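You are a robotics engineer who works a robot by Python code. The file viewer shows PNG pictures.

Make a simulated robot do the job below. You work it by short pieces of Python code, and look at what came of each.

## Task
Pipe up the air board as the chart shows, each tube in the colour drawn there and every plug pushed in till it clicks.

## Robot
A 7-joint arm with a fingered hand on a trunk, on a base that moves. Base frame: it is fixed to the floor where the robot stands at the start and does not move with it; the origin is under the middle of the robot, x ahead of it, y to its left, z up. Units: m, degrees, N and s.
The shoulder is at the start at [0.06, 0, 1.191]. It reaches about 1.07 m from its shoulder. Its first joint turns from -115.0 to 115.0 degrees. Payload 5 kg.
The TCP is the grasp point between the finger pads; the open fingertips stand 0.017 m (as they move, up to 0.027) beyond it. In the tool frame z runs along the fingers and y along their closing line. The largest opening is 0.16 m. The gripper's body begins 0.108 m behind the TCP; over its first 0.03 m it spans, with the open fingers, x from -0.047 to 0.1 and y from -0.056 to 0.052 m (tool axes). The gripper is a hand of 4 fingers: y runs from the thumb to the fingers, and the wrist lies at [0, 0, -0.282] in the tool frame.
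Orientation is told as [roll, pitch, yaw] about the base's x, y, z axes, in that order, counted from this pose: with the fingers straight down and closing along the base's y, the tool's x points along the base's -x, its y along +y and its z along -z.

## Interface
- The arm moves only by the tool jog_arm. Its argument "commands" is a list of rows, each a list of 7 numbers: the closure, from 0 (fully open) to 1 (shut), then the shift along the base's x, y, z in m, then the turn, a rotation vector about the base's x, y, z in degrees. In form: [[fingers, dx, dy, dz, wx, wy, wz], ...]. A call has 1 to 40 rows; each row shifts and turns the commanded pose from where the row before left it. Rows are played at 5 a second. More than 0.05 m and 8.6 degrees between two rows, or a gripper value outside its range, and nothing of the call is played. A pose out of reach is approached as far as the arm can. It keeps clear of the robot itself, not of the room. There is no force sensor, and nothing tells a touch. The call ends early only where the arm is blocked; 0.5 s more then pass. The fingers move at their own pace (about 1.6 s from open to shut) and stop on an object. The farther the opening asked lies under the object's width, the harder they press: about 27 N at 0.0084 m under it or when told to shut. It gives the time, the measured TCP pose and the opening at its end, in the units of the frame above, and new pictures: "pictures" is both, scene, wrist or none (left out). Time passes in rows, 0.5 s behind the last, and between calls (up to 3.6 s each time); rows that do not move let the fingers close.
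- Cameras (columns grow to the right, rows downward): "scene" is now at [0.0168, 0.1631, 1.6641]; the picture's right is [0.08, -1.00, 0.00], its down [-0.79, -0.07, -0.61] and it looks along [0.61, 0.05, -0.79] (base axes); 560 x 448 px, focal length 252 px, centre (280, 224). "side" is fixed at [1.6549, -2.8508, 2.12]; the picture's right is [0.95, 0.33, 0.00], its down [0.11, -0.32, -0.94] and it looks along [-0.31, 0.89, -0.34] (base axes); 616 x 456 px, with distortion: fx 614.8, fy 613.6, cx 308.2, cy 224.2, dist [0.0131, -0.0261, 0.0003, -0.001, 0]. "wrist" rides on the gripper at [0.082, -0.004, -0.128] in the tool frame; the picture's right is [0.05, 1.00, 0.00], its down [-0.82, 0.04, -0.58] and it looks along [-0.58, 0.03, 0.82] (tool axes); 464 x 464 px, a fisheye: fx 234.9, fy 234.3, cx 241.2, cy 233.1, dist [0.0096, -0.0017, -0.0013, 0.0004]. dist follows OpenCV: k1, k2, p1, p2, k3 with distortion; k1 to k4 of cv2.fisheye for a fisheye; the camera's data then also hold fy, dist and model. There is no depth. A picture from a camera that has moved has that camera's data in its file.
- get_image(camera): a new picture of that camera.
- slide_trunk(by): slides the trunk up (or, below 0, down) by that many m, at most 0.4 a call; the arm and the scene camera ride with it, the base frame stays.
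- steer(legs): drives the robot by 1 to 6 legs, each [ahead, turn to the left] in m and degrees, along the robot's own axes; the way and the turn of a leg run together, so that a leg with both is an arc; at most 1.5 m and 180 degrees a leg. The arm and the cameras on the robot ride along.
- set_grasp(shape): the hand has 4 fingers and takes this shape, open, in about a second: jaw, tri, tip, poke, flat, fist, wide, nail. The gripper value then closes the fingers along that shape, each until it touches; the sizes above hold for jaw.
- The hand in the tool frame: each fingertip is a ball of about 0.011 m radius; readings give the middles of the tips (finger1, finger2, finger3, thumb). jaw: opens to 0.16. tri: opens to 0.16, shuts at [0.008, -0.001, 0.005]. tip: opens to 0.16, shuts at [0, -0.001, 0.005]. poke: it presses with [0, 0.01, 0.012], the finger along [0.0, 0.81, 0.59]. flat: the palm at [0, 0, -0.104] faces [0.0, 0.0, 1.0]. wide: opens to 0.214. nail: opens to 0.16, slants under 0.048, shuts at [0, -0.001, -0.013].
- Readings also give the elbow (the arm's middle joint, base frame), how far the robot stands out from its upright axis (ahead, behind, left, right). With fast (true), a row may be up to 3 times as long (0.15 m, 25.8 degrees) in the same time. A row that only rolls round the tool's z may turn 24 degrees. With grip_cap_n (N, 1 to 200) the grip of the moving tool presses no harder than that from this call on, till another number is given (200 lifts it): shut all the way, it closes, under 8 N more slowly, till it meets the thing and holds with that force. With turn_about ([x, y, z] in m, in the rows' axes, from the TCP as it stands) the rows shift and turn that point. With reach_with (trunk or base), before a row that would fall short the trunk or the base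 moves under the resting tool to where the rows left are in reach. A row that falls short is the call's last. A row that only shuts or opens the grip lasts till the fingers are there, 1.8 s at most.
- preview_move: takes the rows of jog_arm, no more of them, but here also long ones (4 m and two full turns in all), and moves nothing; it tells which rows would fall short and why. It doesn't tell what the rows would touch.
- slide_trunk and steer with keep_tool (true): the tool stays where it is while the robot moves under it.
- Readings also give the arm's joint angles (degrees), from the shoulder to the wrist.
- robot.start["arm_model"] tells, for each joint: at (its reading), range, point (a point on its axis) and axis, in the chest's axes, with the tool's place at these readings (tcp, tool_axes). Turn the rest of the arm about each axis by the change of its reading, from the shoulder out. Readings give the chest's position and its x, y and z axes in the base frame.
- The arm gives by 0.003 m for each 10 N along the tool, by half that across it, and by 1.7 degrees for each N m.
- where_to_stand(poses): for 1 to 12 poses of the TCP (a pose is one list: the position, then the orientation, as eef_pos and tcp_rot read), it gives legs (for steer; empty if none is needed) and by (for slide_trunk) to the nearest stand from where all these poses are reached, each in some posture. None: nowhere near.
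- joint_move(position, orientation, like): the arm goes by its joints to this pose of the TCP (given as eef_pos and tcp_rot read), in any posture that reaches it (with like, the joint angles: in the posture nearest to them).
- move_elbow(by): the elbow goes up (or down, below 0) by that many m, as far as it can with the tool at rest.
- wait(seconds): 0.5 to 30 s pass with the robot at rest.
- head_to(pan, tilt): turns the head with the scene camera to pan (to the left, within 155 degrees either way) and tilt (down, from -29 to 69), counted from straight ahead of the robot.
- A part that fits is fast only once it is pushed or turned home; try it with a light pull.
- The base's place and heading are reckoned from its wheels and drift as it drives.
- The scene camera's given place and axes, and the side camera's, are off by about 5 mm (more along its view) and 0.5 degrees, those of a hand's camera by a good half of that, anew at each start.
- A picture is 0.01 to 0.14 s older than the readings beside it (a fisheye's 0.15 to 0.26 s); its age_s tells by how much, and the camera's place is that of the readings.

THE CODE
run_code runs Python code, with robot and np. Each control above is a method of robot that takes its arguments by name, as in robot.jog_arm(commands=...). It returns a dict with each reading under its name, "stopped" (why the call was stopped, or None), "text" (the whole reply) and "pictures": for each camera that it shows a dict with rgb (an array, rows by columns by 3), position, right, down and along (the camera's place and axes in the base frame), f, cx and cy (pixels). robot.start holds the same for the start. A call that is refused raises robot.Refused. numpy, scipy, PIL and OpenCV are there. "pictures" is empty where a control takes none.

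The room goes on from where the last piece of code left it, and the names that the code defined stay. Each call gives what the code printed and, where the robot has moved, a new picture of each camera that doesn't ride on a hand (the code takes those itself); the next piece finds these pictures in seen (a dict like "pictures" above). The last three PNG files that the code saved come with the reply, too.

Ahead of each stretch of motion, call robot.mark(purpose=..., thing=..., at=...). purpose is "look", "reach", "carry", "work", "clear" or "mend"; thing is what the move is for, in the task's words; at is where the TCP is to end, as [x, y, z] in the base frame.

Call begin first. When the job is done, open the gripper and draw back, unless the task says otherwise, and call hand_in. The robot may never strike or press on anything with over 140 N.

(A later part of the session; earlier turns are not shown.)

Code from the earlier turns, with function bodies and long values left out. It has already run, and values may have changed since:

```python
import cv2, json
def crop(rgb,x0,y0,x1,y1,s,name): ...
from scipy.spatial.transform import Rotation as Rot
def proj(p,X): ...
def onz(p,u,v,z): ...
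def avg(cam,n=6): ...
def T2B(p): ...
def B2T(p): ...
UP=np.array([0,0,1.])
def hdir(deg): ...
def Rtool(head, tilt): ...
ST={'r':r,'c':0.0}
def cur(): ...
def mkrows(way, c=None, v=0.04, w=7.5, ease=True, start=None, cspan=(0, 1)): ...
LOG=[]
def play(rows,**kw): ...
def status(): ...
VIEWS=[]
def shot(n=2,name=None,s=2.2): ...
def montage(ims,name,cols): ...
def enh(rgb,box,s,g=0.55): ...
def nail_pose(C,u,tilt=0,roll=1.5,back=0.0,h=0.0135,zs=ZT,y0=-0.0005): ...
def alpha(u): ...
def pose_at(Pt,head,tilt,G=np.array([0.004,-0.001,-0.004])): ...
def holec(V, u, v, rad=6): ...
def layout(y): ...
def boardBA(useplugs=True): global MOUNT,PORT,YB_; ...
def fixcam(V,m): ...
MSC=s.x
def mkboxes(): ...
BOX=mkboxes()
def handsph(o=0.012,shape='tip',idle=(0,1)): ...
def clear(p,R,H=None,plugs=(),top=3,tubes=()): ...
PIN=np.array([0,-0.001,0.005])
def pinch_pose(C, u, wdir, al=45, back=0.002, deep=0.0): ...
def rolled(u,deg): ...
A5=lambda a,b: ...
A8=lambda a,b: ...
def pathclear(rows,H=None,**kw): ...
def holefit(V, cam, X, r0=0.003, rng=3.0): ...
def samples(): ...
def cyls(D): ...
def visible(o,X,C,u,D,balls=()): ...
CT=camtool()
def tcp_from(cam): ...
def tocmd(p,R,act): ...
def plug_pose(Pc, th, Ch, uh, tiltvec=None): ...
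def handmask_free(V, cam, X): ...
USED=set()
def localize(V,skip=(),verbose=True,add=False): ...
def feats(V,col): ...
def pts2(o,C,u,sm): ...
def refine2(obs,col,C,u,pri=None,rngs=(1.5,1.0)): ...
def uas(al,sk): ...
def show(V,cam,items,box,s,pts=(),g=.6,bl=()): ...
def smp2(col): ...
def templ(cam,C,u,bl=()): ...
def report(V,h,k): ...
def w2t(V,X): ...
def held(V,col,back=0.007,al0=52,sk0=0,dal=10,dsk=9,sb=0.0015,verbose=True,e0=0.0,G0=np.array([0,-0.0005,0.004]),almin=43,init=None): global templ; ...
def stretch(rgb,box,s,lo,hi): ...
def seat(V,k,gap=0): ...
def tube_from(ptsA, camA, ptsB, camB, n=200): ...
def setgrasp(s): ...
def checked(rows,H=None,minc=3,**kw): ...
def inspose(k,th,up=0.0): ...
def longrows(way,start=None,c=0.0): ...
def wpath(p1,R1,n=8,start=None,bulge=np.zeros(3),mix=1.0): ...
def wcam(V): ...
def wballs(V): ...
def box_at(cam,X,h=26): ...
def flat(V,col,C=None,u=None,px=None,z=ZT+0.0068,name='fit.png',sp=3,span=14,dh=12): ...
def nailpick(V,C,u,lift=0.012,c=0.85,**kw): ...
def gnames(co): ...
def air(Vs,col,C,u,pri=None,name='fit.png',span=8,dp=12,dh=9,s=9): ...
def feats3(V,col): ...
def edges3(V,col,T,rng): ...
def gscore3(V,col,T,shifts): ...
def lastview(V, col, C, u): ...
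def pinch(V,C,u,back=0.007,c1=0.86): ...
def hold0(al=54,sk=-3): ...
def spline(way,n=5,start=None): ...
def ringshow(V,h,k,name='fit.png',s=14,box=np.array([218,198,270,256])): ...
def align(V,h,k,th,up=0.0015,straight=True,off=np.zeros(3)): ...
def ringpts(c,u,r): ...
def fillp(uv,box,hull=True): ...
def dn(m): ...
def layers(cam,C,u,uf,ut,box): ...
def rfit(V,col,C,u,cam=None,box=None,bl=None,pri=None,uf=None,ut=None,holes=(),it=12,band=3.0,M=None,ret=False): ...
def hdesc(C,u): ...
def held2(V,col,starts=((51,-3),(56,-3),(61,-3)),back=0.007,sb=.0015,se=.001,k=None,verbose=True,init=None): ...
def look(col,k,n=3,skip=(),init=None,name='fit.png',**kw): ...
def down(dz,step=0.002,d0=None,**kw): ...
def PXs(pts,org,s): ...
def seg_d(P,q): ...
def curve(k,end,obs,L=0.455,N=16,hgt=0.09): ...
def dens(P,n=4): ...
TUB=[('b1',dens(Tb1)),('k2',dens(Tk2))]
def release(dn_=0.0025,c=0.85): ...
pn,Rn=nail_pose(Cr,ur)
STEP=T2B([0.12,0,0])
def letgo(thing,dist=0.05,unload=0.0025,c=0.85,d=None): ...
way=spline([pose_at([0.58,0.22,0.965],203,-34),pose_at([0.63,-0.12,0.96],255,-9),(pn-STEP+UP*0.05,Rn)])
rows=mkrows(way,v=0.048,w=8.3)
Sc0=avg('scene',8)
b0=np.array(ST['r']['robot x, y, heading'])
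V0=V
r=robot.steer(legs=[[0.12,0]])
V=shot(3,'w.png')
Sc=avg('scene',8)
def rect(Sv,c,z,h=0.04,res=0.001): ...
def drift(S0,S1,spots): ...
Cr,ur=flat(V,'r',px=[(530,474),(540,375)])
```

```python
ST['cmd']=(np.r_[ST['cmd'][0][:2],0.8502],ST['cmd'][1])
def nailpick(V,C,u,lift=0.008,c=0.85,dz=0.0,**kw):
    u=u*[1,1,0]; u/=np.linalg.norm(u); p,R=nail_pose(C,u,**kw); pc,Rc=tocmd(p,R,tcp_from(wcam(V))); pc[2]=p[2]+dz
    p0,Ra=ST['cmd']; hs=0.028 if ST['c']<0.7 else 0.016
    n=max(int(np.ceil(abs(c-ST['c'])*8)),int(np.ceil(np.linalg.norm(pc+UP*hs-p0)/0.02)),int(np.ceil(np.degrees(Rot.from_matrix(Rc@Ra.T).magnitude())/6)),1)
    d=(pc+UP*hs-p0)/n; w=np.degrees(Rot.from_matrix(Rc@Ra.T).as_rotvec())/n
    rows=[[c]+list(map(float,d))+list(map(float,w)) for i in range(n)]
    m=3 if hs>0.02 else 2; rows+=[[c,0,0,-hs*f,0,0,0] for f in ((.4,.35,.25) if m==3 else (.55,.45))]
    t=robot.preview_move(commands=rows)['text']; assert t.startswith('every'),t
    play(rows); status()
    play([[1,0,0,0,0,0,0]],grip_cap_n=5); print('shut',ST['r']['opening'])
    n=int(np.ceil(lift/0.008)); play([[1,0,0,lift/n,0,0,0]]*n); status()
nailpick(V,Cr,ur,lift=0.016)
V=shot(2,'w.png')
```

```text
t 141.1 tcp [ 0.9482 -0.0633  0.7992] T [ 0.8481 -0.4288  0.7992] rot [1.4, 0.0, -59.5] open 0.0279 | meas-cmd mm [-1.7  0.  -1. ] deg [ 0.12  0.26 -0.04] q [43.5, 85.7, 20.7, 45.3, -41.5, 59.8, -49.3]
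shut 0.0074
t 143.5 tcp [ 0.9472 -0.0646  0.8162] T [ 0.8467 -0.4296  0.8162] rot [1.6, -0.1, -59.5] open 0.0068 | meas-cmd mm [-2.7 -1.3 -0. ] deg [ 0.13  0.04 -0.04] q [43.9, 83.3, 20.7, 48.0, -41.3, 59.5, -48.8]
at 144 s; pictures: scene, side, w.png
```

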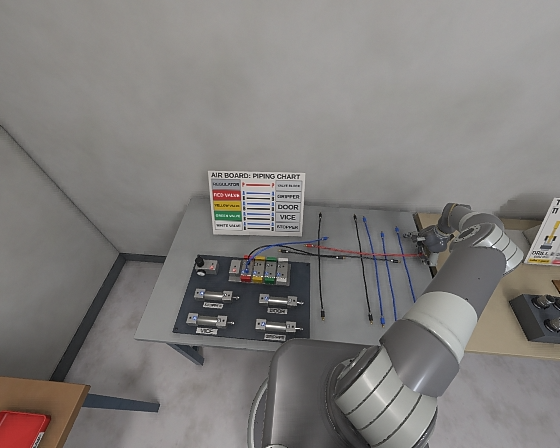

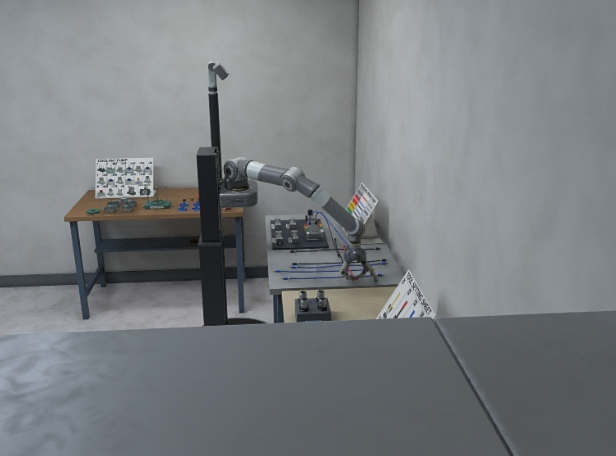

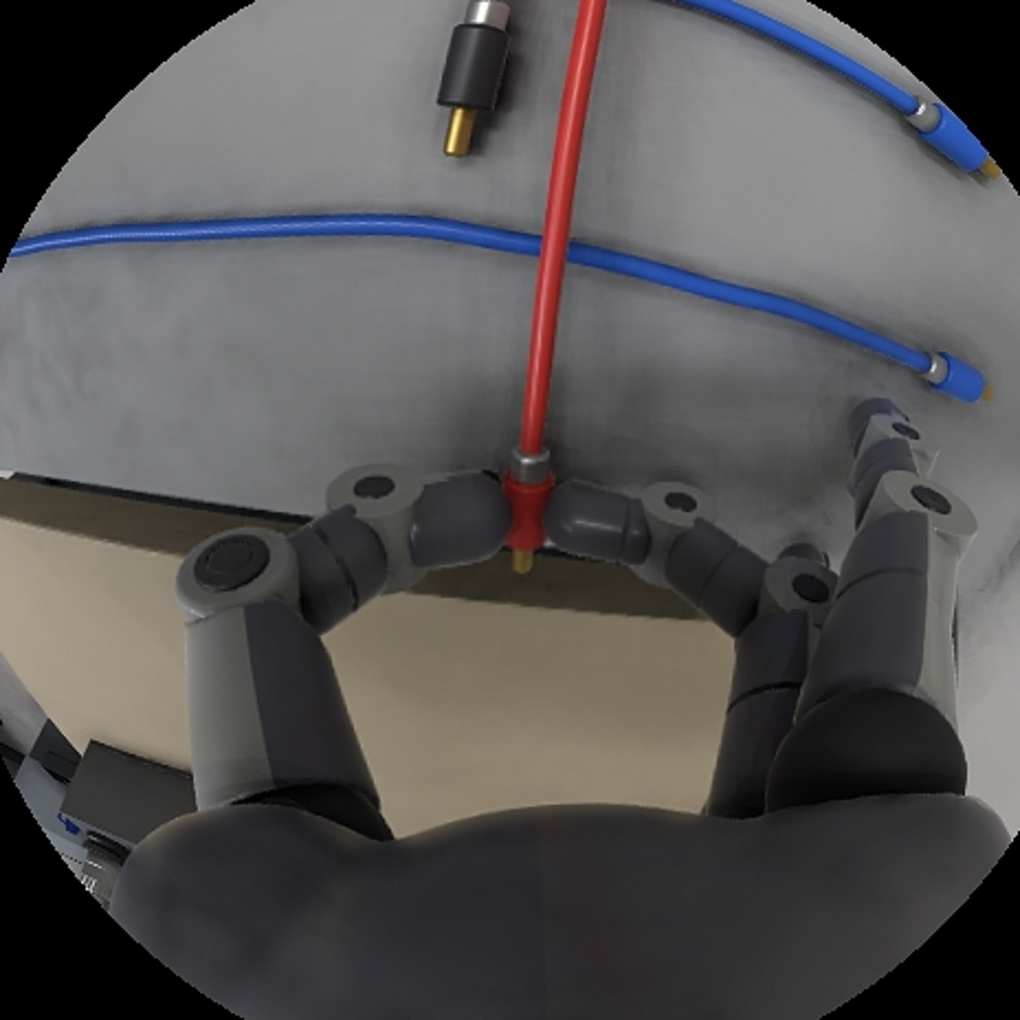

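```python
BOX['table']=(0.405,1.12,-0.47,0.7,0.7997); BOX['bench']=(0.475,1.12,-1.2,-0.50,0.805)
def tractrix(F,path,L=0.485):
    F=np.array(F,float); out=[]
    for i in range(len(path)-1):
        for f in np.linspace(0,1,21)[1:]:
            H=np.array(path[i])*(1-f)+np.array(path[i+1])*f; l=np.sqrt(L*L-(H[2]-0.8)**2); d=H[:2]-F; n=np.linalg.norm(d)
            if n>l: F=H[:2]-d/n*l
        out.append((np.round(F,3).tolist(),round((np.degrees(np.arctan2(d[1],d[0]))+23)%360)))
    return out
path=[(0.848,-0.429,0.816),(0.79,-0.47,0.86),(0.66,-0.49,0.90),(0.50,-0.45,0.88),(0.39,-0.40,0.83),(0.356,-0.385,0.802)]
print(tractrix((0.854,0.064),path))
Ce=T2B([0.356,-0.385,0.8068]); pe,Re=nail_pose(Ce,hdir(240),roll=16,h=0.0145)
print(clear(pe,Re,handsph(0.16,'tip',idle=(0,))),clear(pe,Re,handsph(0.01,'nail',idle=(0,))))
ue=hdir(240)*np.cos(.2)-UP*np.sin(.2)
for ro in (14,18,22): print(ro,clear(*pinch_pose(T2B([0.359,-0.383,0.793]),ue,Rot.from_rotvec(ue*np.radians(ro)).apply(UP),50,0.007),handsph(0.04)))
GN=np.array([0,-0.0005,-0.013])
def npose(Pt,head,tilt,roll=1.5):
    R=Rot.from_rotvec(hdir(head)*np.radians(roll)).as_matrix()@Rtool(head,tilt); return T2B(Pt)+UP*0.013-R@GN,R
way=spline([npose(path[1],290,8),npose(path[2],273,14,4),npose(path[3],255,12,9),npose(path[4],243,4,14),(pe,Re)])
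rows=mkrows(way,v=0.035,w=6); ok=checked(rows,H=handsph(0.01,'nail',idle=(0,)))
```

```text
[([0.85, 0.007], 286), ([0.835, -0.049], 271), ([0.81, -0.086], 253), ([0.78, -0.113], 239), ([0.764, -0.123], 236)]
[(7.3, 'table', 'f2n'), (51.2, 'bench', 'f10'), (359.2, 'plate', 'cam')] [(28.0, 'table', 'f2k1'), (51.2, 'bench', 'f10'), (359.2, 'plate', 'cam')]
14 [(-7.7, 'table', 'f10'), (36.7, 'bench', 'f10'), (321.1, 'plate', 'palm')]
18 [(-1.0, 'table', 'f10'), (42.2, 'bench', 'f10'), (315.0, 'plate', 'palm')]
22 [(5.7, 'table', 'f10'), (48.8, 'bench', 'f10'), (307.2, 'grrod', 'wrist')]
rows 18 clear ((26.1, 'table', 'th0'), 0) every row is in reach
at 144 s; pictures: scene, side
```

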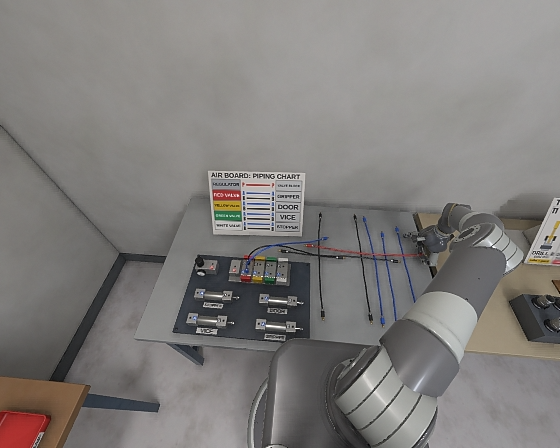

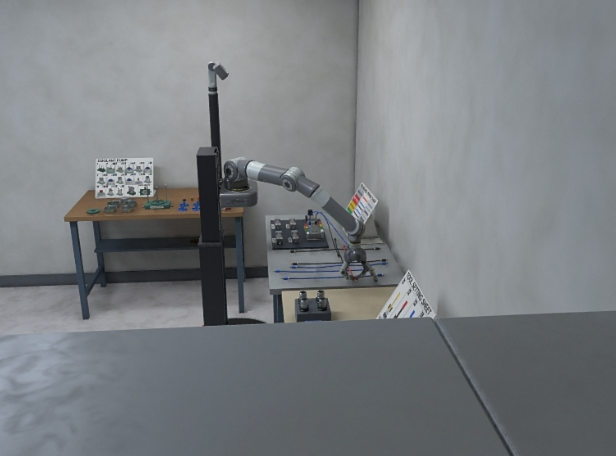

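```python
pe,Re=nail_pose(Ce,hdir(236),roll=16,h=0.0145)
way=spline([npose(path[1],288,8),npose(path[2],272,14,4),npose(path[3],253,12,9),npose(path[4],240,4,14),(pe,Re)])
rows=mkrows(way,v=0.035,w=6)
robot.mark(purpose='carry',thing='red plug, to the table edge for a firm pinch',at=[float(x) for x in pe])
play(rows); status(); V0=shot(2,'w.png'); Sc=avg('scene',4); crop(Sc['rgb'],230,200,450,360,7,'sc.png')
```

```text
t 147.6 tcp [ 0.4804 -0.2182  0.8024] T [ 0.357  -0.3886  0.8024] rot [16.1, 0.0, -123.6] open 0.0062 | meas-cmd mm [-1.1 -0.6  0.6] deg [-0.06 -0.08  0.4 ] q [61.1, 61.4, -15.8, 132.3, -21.9, -38.4, 29.5]
at 148 s; pictures: scene, side, w.png, sc.png
```

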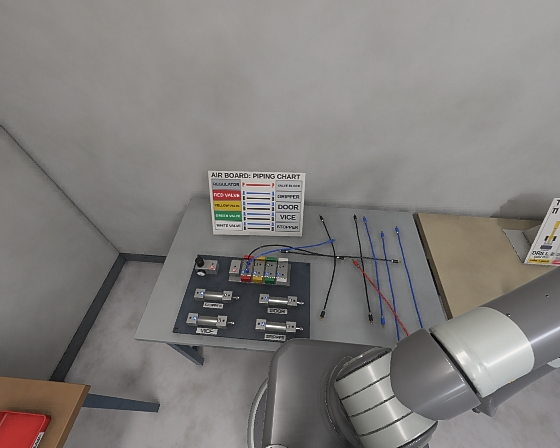

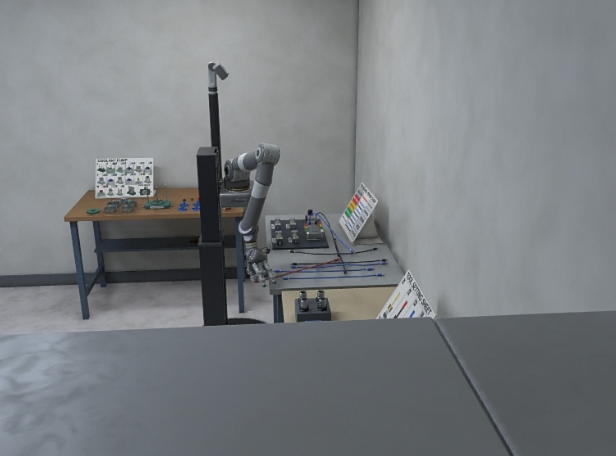

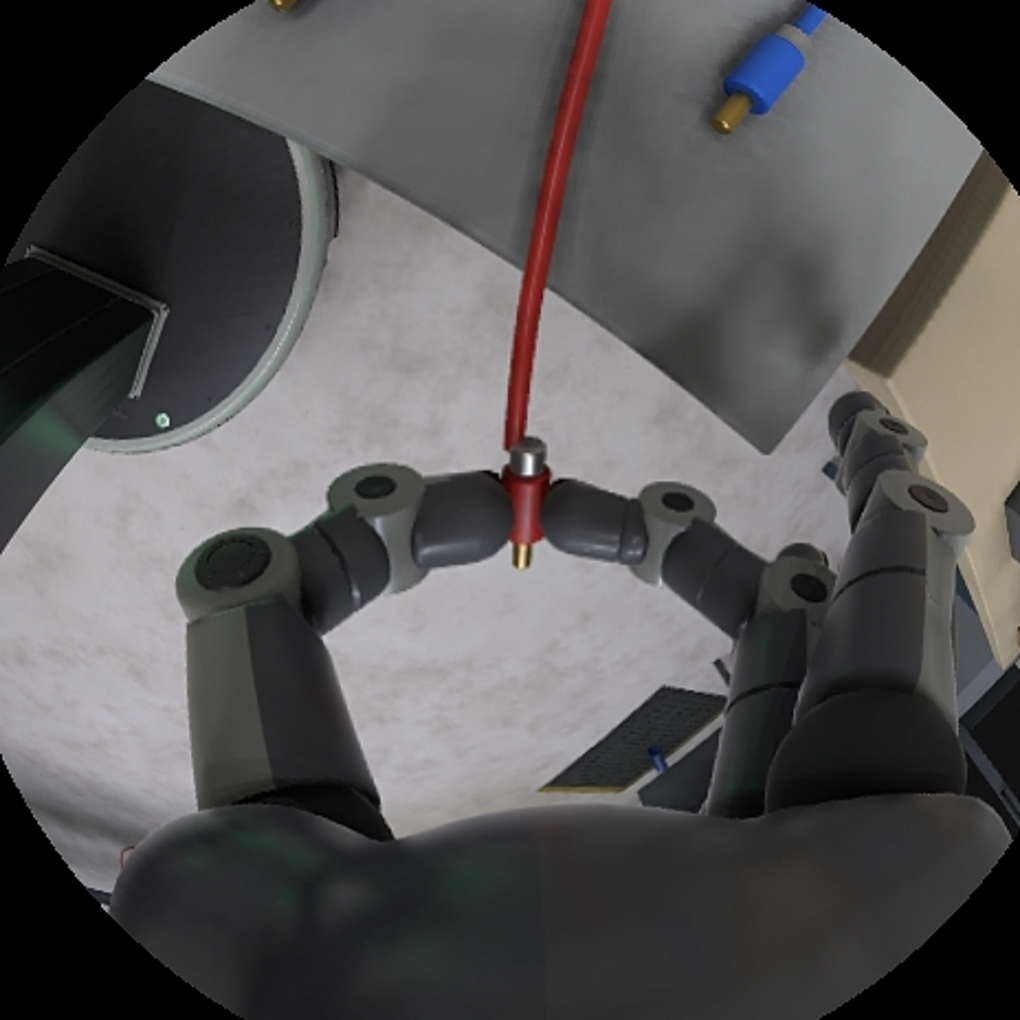

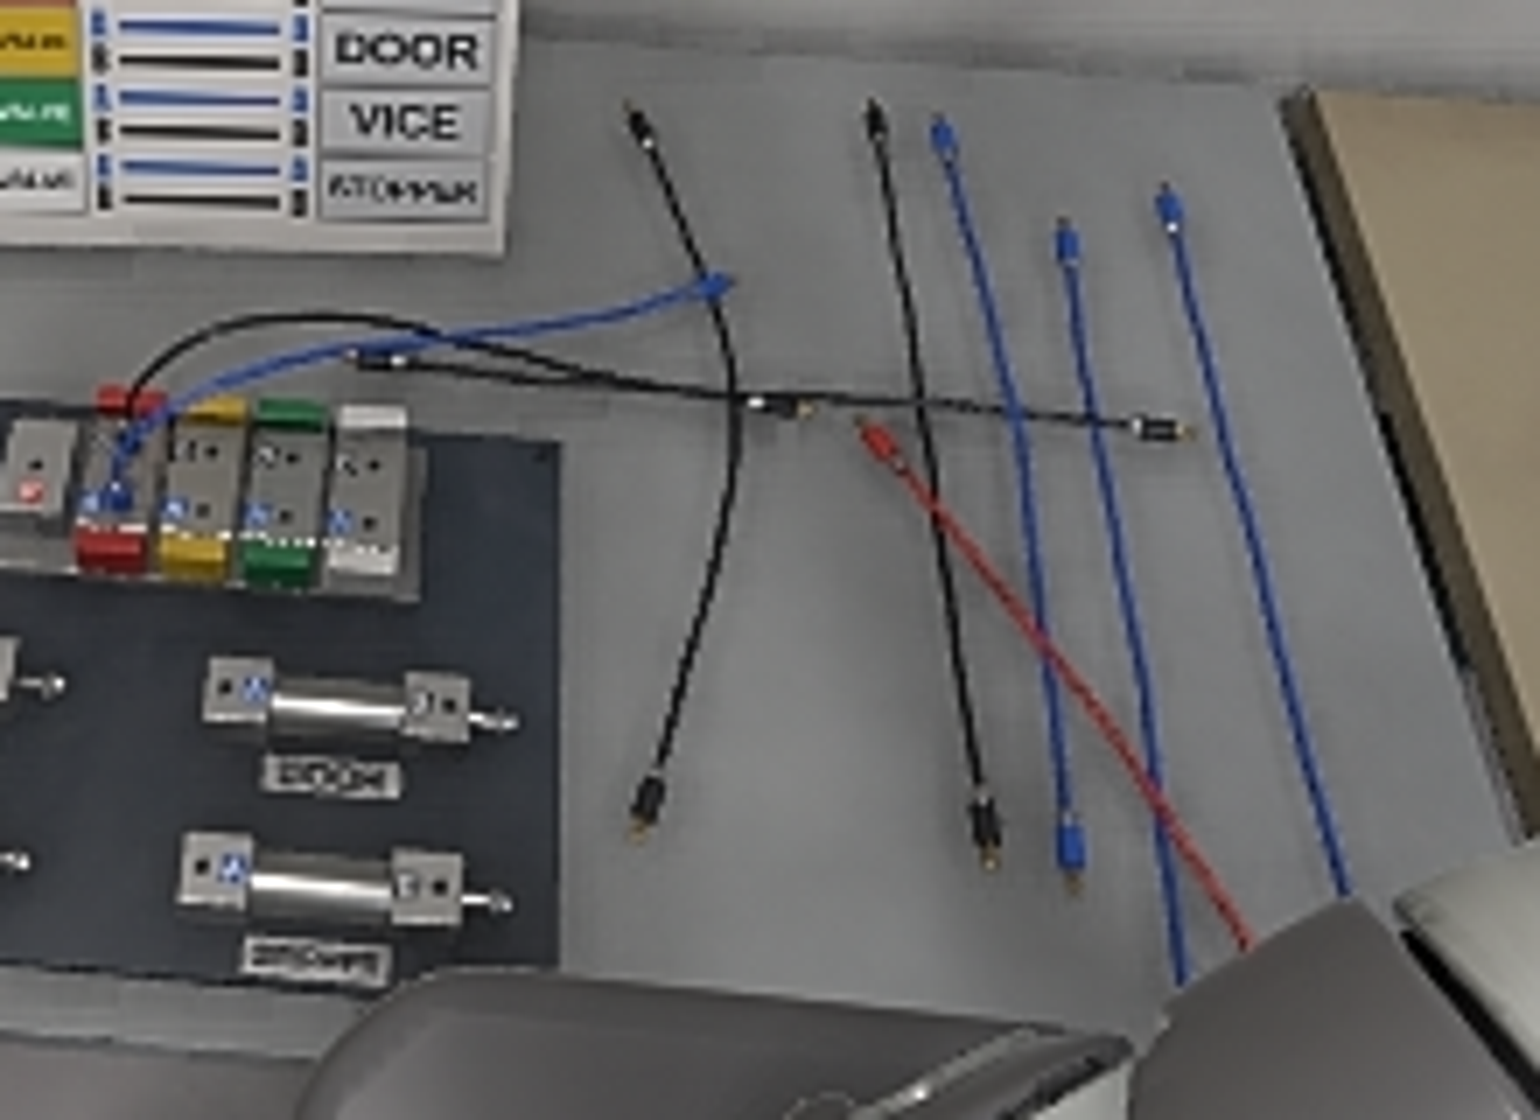

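```python
ims=[enh(V0['rgb'],(205,170,275,270),7,.8)]
for i in range(2):
    W_=robot.get_image(camera='wrist')['pictures']['wrist']; ims.append(enh(W_['rgb'],(205,170,275,270),7,.8))
montage(ims,'fit.png',3)
```

```text
at 148 s; pictures: fit.png
```

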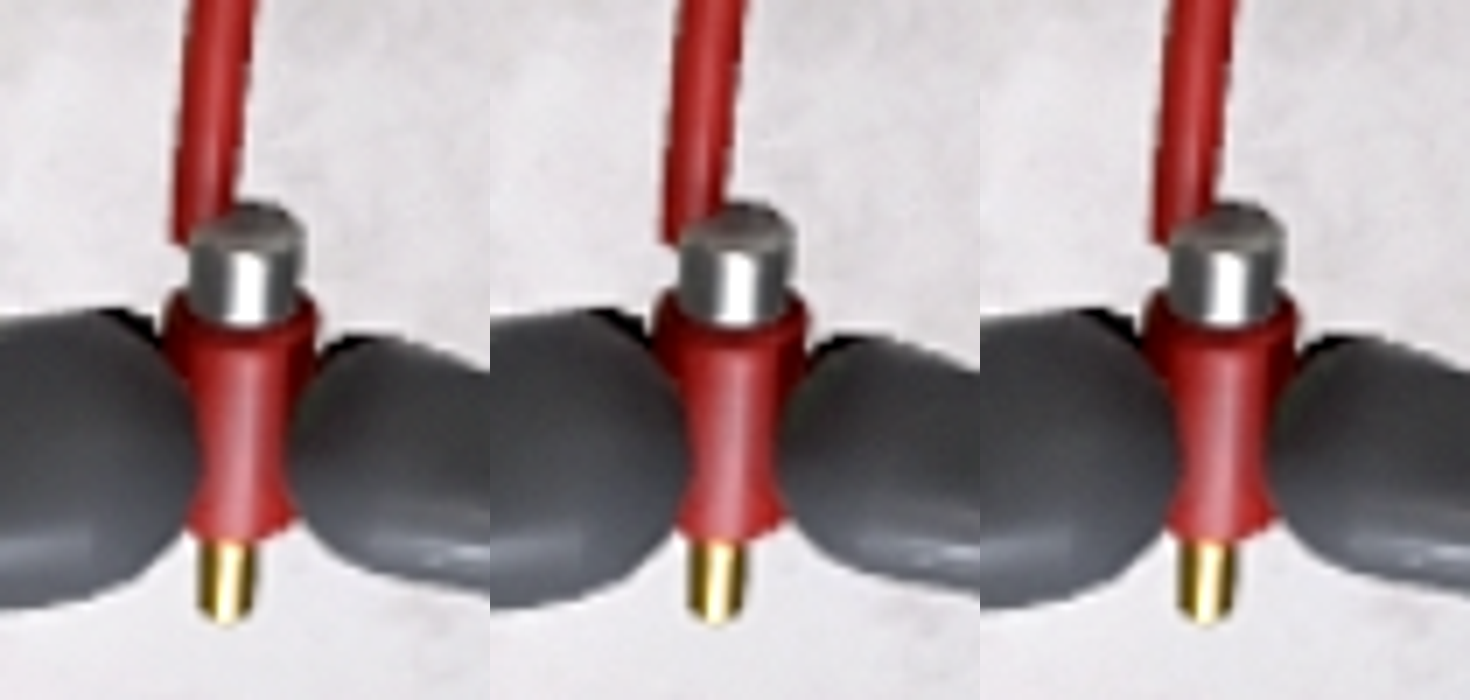

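```python
print(V0.get('age_s'),W_.get('age_s'))
robot.mark(purpose='reach',thing='red plug, fingertip pinch',at=[float(x) for x in Ce])
setgrasp('tip'); status(); V1=shot(3,'w.png')
```

```text
0.182 0.182
t 148.5 tcp [ 0.4808 -0.2184  0.8026] T [ 0.3572 -0.3889  0.8026] rot [16.0, 0.0, -123.6] open 0.1598 | meas-cmd mm [-0.7 -0.8  0.8] deg [-0.   0.   0.4] q [61.0, 61.3, -15.8, 132.2, -22.0, -38.2, 29.5]
at 150 s; pictures: scene, side, w.png
```

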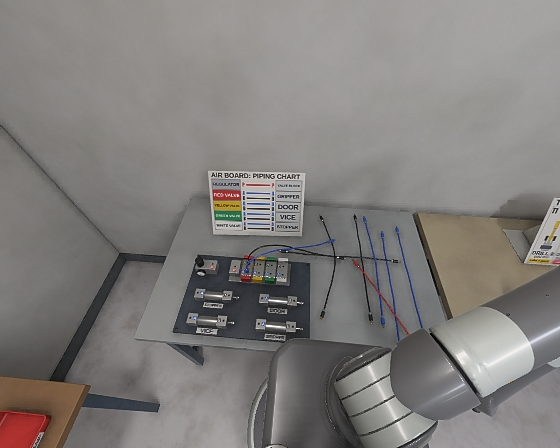

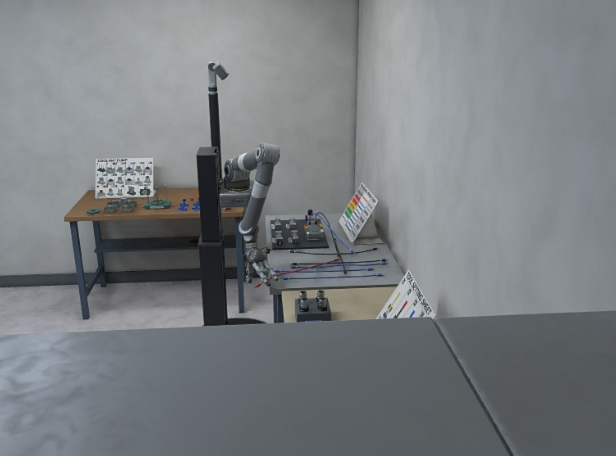

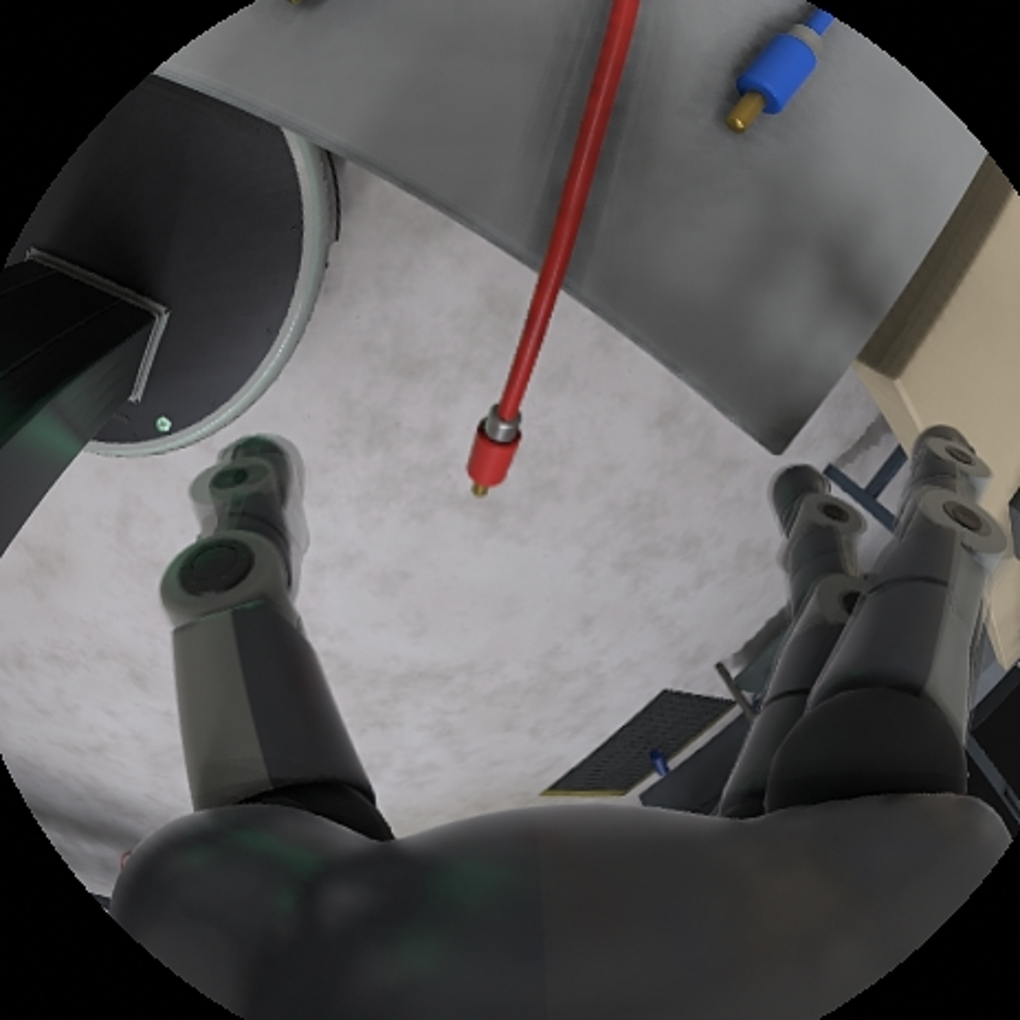

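```python
def pdesc(C,u): return 'T %s head %.1f pitch %.1f'%(np.round(B2T(C),4),np.degrees(np.arctan2(u[1],u[0]))%360,-np.degrees(np.arcsin(u[2])))
def air2(V,col,C,u,pri=None,name='fit.png',search=True,**kw):
    cam=wcam(V)
    if search: C,u=air([V],col,C,u,name=None,**kw)
    f=rfit(V,col,C,u,cam=cam,bl=wballs(V),pri=pri); f=rfit(V,col,f['C'],f['u'],cam=cam,bl=wballs(V),pri=pri,uf=f['uf'],ut=f['ut'])
    print('air2:',pdesc(f['C'],f['u']),'cost %.0f n %d dist %.4f'%(f['cost'],f['n'],np.linalg.norm(f['C']-cam['position'])))
    if name: montage([enh(V['rgb'],f['box'],9,.6),enh(f['img'],f['box'],9,.6),show(V,cam,[(f['C'],f['u'])],f['box'],9)],name,3)
    V['fit']=f; return f['C'],f['u']
V1=shot(3)
cam=wcam(V1); C_=onz(cam,494/2.2,455/2.2,0.785)
Ce,ue=air2(V1,'r',C_,hdir(232)*np.cos(.35)-UP*np.sin(.35))
print(B2T(onz(cam,549/2.2,280/2.2,0.8027)),B2T(onz(cam,625/2.2,5/2.2,0.8027)))
```

```text
air: T [ 0.3565 -0.3775  0.7797] head 231.0 pitch 22.5 score 51 rms 0.40 n 82 [0.2 1.  1.6 0.4 0.7]
air2: T [ 0.3564 -0.3776  0.7794] head 231.7 pitch 23.4 cost 1199 n 1033 dist 0.1667
[ 0.4084 -0.3524  0.8027] [ 0.4772 -0.3241  0.8027]
at 153 s; pictures: fit.png
```

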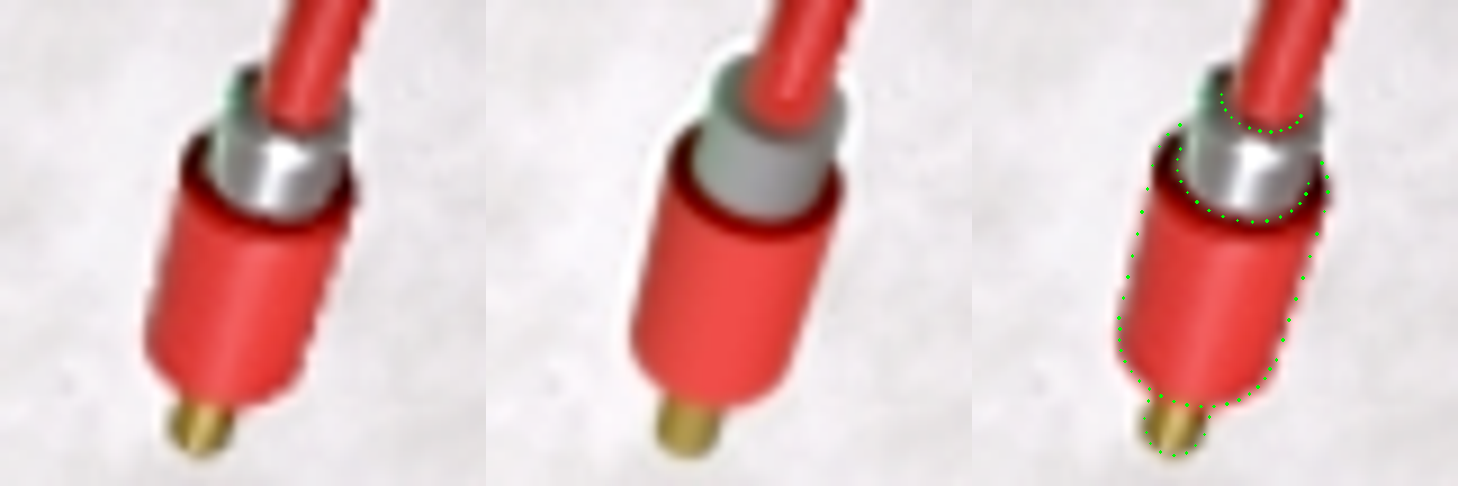

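```python
print([(i,np.round(B2T(v['eef'][0]),3).tolist()) for i,v in enumerate(VIEWS) if i>46])
```

```text
[(47, [0.454, -0.044, 0.846]), (48, [0.451, -0.026, 0.808]), (49, [0.356, -0.032, 0.801]), (50, [0.356, -0.032, 0.801]), (51, [0.37, -0.032, 0.802]), (52, [0.371, -0.033, 0.8]), (53, [0.668, 0.316, 0.898]), (54, [0.667, 0.314, 0.892]), (55, [0.666, 0.316, 0.886]), (56, [0.666, 0.316, 0.88]), (57, [0.667, 0.317, 0.88]), (58, [0.667, 0.317, 0.88]), (59, [0.726, -0.434, 0.851]), (60, [0.85, -0.435, 0.85]), (61, [0.847, -0.43, 0.816]), (62, [0.357, -0.389, 0.802]), (63, [0.357, -0.389, 0.803]), (64, [0.357, -0.389, 0.803])]
at 153 s; pictures: none, as the robot has not moved
```

```python
for i,col,px in ((47,'b',[(484,499),(489,395)]),(47,'k',[(386,239),(375,110)]),(60,'r',[(530,474),(540,375)]),(60,'k',[(475,150),(505,27)]),(63,'b',[(733,130),(815,32)])):
    W_=VIEWS[i]; C_,u_=flat(W_,col,px=px,name=None); cam=wcam(W_); d0=np.linalg.norm(C_-cam['position'])
    C2,u2=air2(W_,col,C_,u_,search=False,name=None); print('   ->',col,'depth ratio %.3f'%(np.linalg.norm(C2-cam['position'])/d0))
Ct,ut=air2(dict(VIEWS[61],cam=CT),'r',np.array([0,-0.001,-0.009]),uas(90,0),search=False,name='f2.png') if False else (None,None)
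f=rfit(VIEWS[62],'r',np.array([0,-0.002,-0.008]),uas(90,0),pri=lambda c,v:[(c[2]+0.0075)/.001]); print(hdesc(f['C'],f['u']),np.round(f['C']*1e3,1))
p,R=V1['eef']; Chw=p+R@f['C']; print('held at',B2T(Chw))
cam=wcam(V1); E=onz(cam,549/2.2,280/2.2,0.8027); print('chord held %.4f now %.4f'%(np.linalg.norm(Chw-E),np.linalg.norm(Ce-E)))
```

```text
flat: T [ 0.4531 -0.0273  0.8067] head 197.4 pitch -3.6 score 51 rms 0.42 n 86
air2: T [ 0.4532 -0.0274  0.8074] head 198.0 pitch -1.3 cost 1494 n 1003 dist 0.1858
   -> b depth ratio 0.996
flat: T [0.549  0.0044 0.8065] head 207.2 pitch -2.1 score 54 rms 0.38 n 80
air2: T [0.5495 0.0049 0.8049] head 204.5 pitch 7.1 cost 1637 n 1206 dist 0.1735
   -> k depth ratio 1.010
flat: T [ 0.8479 -0.4286  0.8064] head 300.6 pitch 2.1 score 46 rms 0.40 n 89
air2: T [ 0.848  -0.4288  0.8062] head 299.7 pitch 0.3 cost 701 n 998 dist 0.1867
   -> r depth ratio 1.001
flat: T [ 0.8122 -0.317   0.8063] head 291.8 pitch 2.3 score 42 rms 0.55 n 76
air2: T [ 0.811  -0.3148  0.7971] head 288.6 pitch 18.3 cost 2829 n 1152 dist 0.1836
   -> k depth ratio 1.055
flat: T [ 0.4948 -0.364   0.8068] head 203.8 pitch 0.6 score 36 rms 0.38 n 65
air2: T [ 0.5127 -0.3722  0.7894] head 194.0 pitch -8.4 cost 1004 n 1077 dist 0.1846
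   -> b depth ratio 1.164
alpha 85.4 skew -1.8 e -8.6 back -0.6 y -1.1 tip [-24.3  -2.4  -2.6] [-0.1 -1.6 -4.6]
held at [ 0.3556 -0.3866  0.8066]
chord held 0.0630 now 0.0623
at 153 s; pictures: none, as the robot has not moved
```

```python
def settle(rows): return rows+[[rows[-1][0],0,0,0,0,0,0]]
def prepinch(V,C,u,ro,al=50,c=0.76,minc=2,tubes=(),wd=None,v=0.03):
    wd=Rot.from_rotvec(u*np.radians(ro)).apply(UP) if wd is None else wd
    p,R=pinch_pose(C,u,wd,al,0.007); print('at pinch',clear(p,R,handsph(0.04),plugs=USED,tubes=tubes))
    pc,Rc=tocmd(p,R,tcp_from(wcam(V))); rows=mkrows([(pc,Rc)],c,v=v,w=6)
    nn=int(np.ceil(abs(c-ST['c'])*8))
    if len(rows)<nn:
        tot=np.sum(np.array(rows)[:,1:],0); rows=[[float(ST['c']+(c-ST['c'])*(i+1)/nn)]+list(map(float,tot/nn)) for i in range(nn)]
    rows=settle(rows)
    if checked(rows,plugs=USED,minc=minc,tubes=tubes):
        play(rows,grip_cap_n=200); status(); return shot(3,'w.png')
for ro in (16,20,24,28): print(ro,clear(*pinch_pose(Ce,ue,Rot.from_rotvec(ue*np.radians(ro)).apply(UP),50,0.007),handsph(0.04)))
```

```text
16 [(-12.4, 'table', 'f10'), (38.7, 'bench', 'f10'), (334.9, 'plate', 'palm')]
20 [(-6.1, 'table', 'f10'), (45.2, 'bench', 'f10'), (328.1, 'plate', 'palm')]
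24 [(0.1, 'table', 'f10'), (52.5, 'bench', 'f10'), (321.3, 'plate', 'palm')]
28 [(6.2, 'table', 'f10'), (60.4, 'bench', 'f10'), (314.7, 'plate', 'palm')]
at 153 s; pictures: none, as the robot has not moved
```

```python
V2=prepinch(V1,Ce,ue,27)
def intool(V,C,u):
    p,R=tcp_from(wcam(V)); Ct=(C-p)@R-PIN; ut=u@R; nn=np.array([ut[2],0,-ut[0]]); nn/=np.linalg.norm(nn)
    print('in tool: alpha %.1f skew %.1f | e %.1f back %.1f y %.1f'%(alpha(ut),np.degrees(np.arcsin(ut[1])),Ct@nn*1e3,Ct@ut*1e3,(Ct[1]-ut[1]*(Ct@ut))*1e3))
def second(V,col,C,u,sd=0.001,su=2.0):
    cam=wcam(V); d0=np.linalg.norm(C-cam['position']); intool(V,C,u)
    C1,u1=air([V],col,C,u,name=None,dp=4,dh=3,pri=lambda c,v:np.r_[(np.linalg.norm(c-cam['position'])-d0)/.0003,np.degrees(v-u)/1.0])
    C2,u2=air2(V,col,C1,u1,search=False,name=None); intool(V,C2,u2)
    C3,u3=air2(V,col,C1,u1,search=False,pri=lambda c,v:np.r_[(np.linalg.norm(c-cam['position'])-d0)/sd*3,np.degrees(v-u)/su*2]); intool(V,C3,u3)
    return C3,u3
Ce2,ue2=second(V2,'r',Ce,ue)
```

```text
at pinch [(4.7, 'table', 'f10'), (58.3, 'bench', 'f10'), (316.4, 'plate', 'palm')]
rows 8 clear ((4.1, 'table', 'f2n'), 0) every row is in reach
t 155.0 tcp [ 0.478  -0.2023  0.7871] T [ 0.361  -0.373   0.7871] rot [25.6, -12.7, -146.1] open 0.051 | meas-cmd mm [-2.6 -0.1  0.3] deg [ 0.05 -0.2   0.1 ] q [37.0, 70.2, -16.4, 133.9, 27.2, -44.1, 33.1]
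in tool: alpha 50.1 skew 0.3 | e -0.1 back 5.2 y 0.7
air: T [ 0.3565 -0.3776  0.7793] head 230.7 pitch 22.4 score 42 rms 0.40 n 73 [0.1 0.2 0.2 0.4 0.4]
air2: T [ 0.3568 -0.3774  0.7795] head 231.7 pitch 22.7 cost 822 n 696 dist 0.1609
in tool: alpha 50.7 skew 0.6 | e 0.0 back 4.7 y 0.7
air2: T [ 0.3567 -0.3775  0.7794] head 231.8 pitch 22.8 cost 819 n 690 dist 0.1611
in tool: alpha 50.6 skew 0.6 | e 0.0 back 4.9 y 0.7
at 155 s; pictures: scene, side, w.png, fit.png
```

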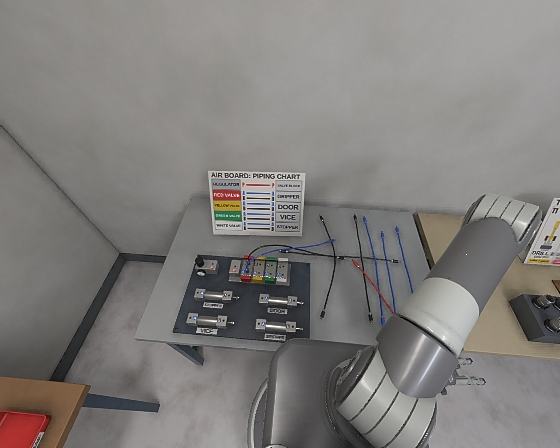

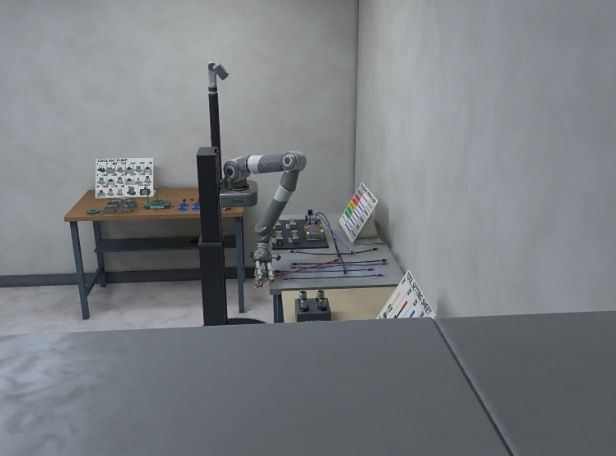

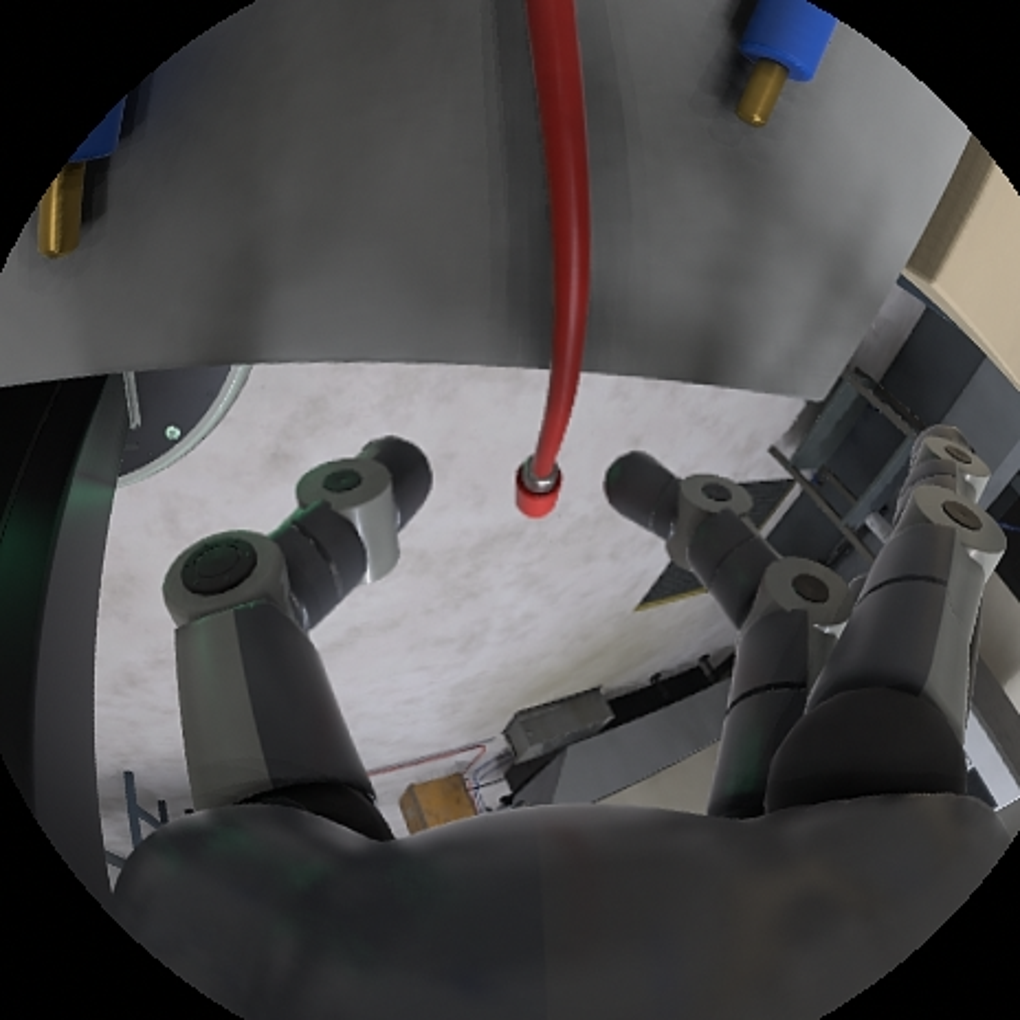

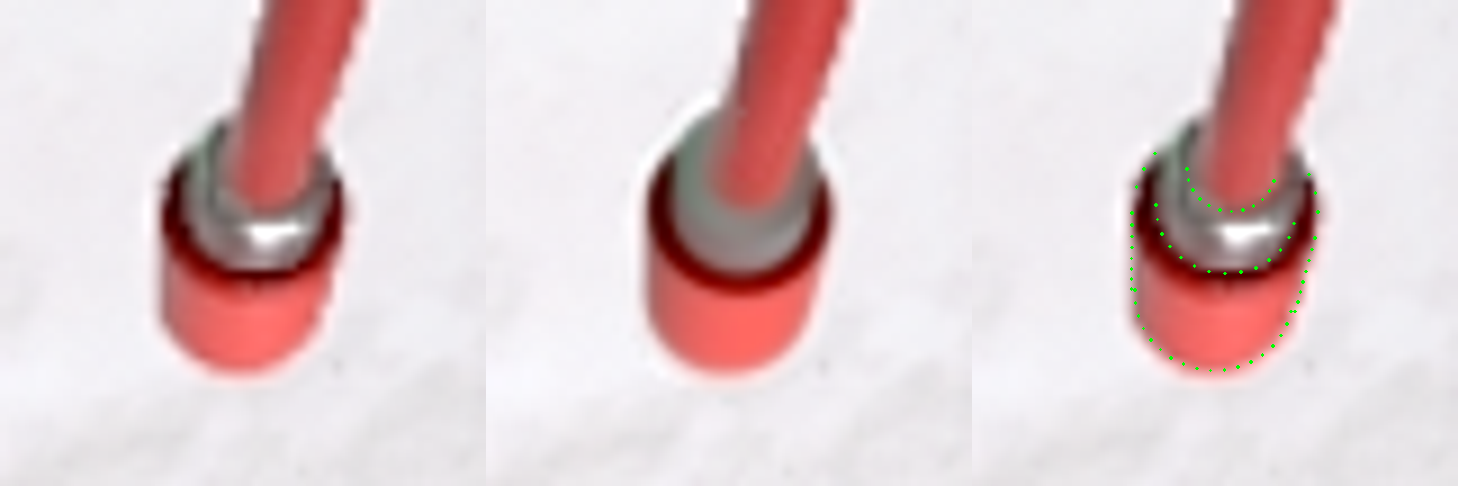

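```python
pinch(V2,Ce2,ue2)
V=shot(2,'w.png'); h=held2(V,'r',starts=((47,0),(51,0),(55,0)))
from scipy.optimize import minimize
def elast(z0,th0,B,mp,d=None,zt=0.0,L=0.455,N=26,th=None,fl=0.0):
    # planar tube; start at height z0 (over the table) with slope th0; B=EI/(weight per m); mp=plug weight in m of tube; the plug adds 0.043 stiff
    ds=L/N; th=np.linspace(th0,-1.0,N+1)[1:] if th is None else th
    def pts(t):
        x=np.r_[0,np.cumsum(np.cos(t))*ds]; z=z0+np.r_[0,np.cumsum(np.sin(t))*ds]; return x,z,x[-1]+0.043*np.cos(t[-1]),z[-1]+0.043*np.sin(t[-1])
    def E(t):
        x,z,xt,zt_=pts(t); k=np.diff(np.r_[th0,t]); k[0]*=2**.5
        e=B*.5*(k*k).sum()/ds+ds*z[1:].sum()+mp*(z[-1]+0.02*np.sin(t[-1]))+3000*(min(zt_-zt-.003,0)**2+(np.minimum(z[5:]-fl-.003,0)**2).sum())
        if d is not None: e+=3000*(xt-d)**2
        return e*100
    o=minimize(E,th,method='BFGS'); x,z,xt,zz=pts(o.x)
    return dict(th=o.x,x=x,z=z,xt=xt,zt=zz,pitch=-np.degrees(o.x[-1]),H=(6000*(xt-d) if d is not None else 0),N=6000*max(zt+.003-zz,0))
for B,mp in ((0.0005,0.2),(0.001,0.2),(0.002,0.2),(0.003,0.2),(0.001,0.5)):
    o=elast(0.086,np.pi/2,B,mp); print(B,mp,'span %.3f top %.3f at %.3f pitch %.0f'%(o['xt'],o['z'].max()+.8,o['x'][o['z'].argmax()],o['pitch']),'z at .21,.32',np.round(np.interp([.21,.32],o['x'],o['z'])+.8,3),'overhang slope %.0f'%np.degrees((mp*.035*(.055+.02-.0175)+.035**3/6)/B))
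```

```text
t 157.1 tcp [ 0.4809 -0.2026  0.7859] T [ 0.3635 -0.3744  0.7859] rot [25.5, -12.7, -146.0] open 0.0097 | meas-cmd mm [-1.4 -1.4 -1.9] deg [ 0.13 -0.14  0.17] q [36.7, 70.0, -16.4, 133.9, 27.3, -43.8, 33.0]
   alpha 48.7 skew -3.9 e -0.2 back 6.4 y -1.6 tip [-23.1  -4.2  24. ] cost 663 446
   alpha 48.3 skew -3.2 e -0.2 back 6.3 y -1.6 tip [-22.9  -3.8  24.1] cost 633 446
   alpha 48.6 skew -2.9 e -0.1 back 7.2 y -1.7 tip [-23.6  -3.7  24.7] cost 610 446
0.0005 0.2 span 0.446 top 0.917 at 0.036 pitch 0 z at .21,.32 [0.807 0.803] overhang slope 47
0.001 0.2 span 0.442 top 0.926 at 0.048 pitch 0 z at .21,.32 [0.826 0.803] overhang slope 23
0.002 0.2 span 0.435 top 0.939 at 0.059 pitch 0 z at .21,.32 [0.858 0.809] overhang slope 12
0.003 0.2 span 0.430 top 0.949 at 0.071 pitch 10 z at .21,.32 [0.888 0.828] overhang slope 8
0.001 0.5 span 0.442 top 0.926 at 0.048 pitch 0 z at .21,.32 [0.826 0.803] overhang slope 58
at 157 s; pictures: scene, side, w.png
```

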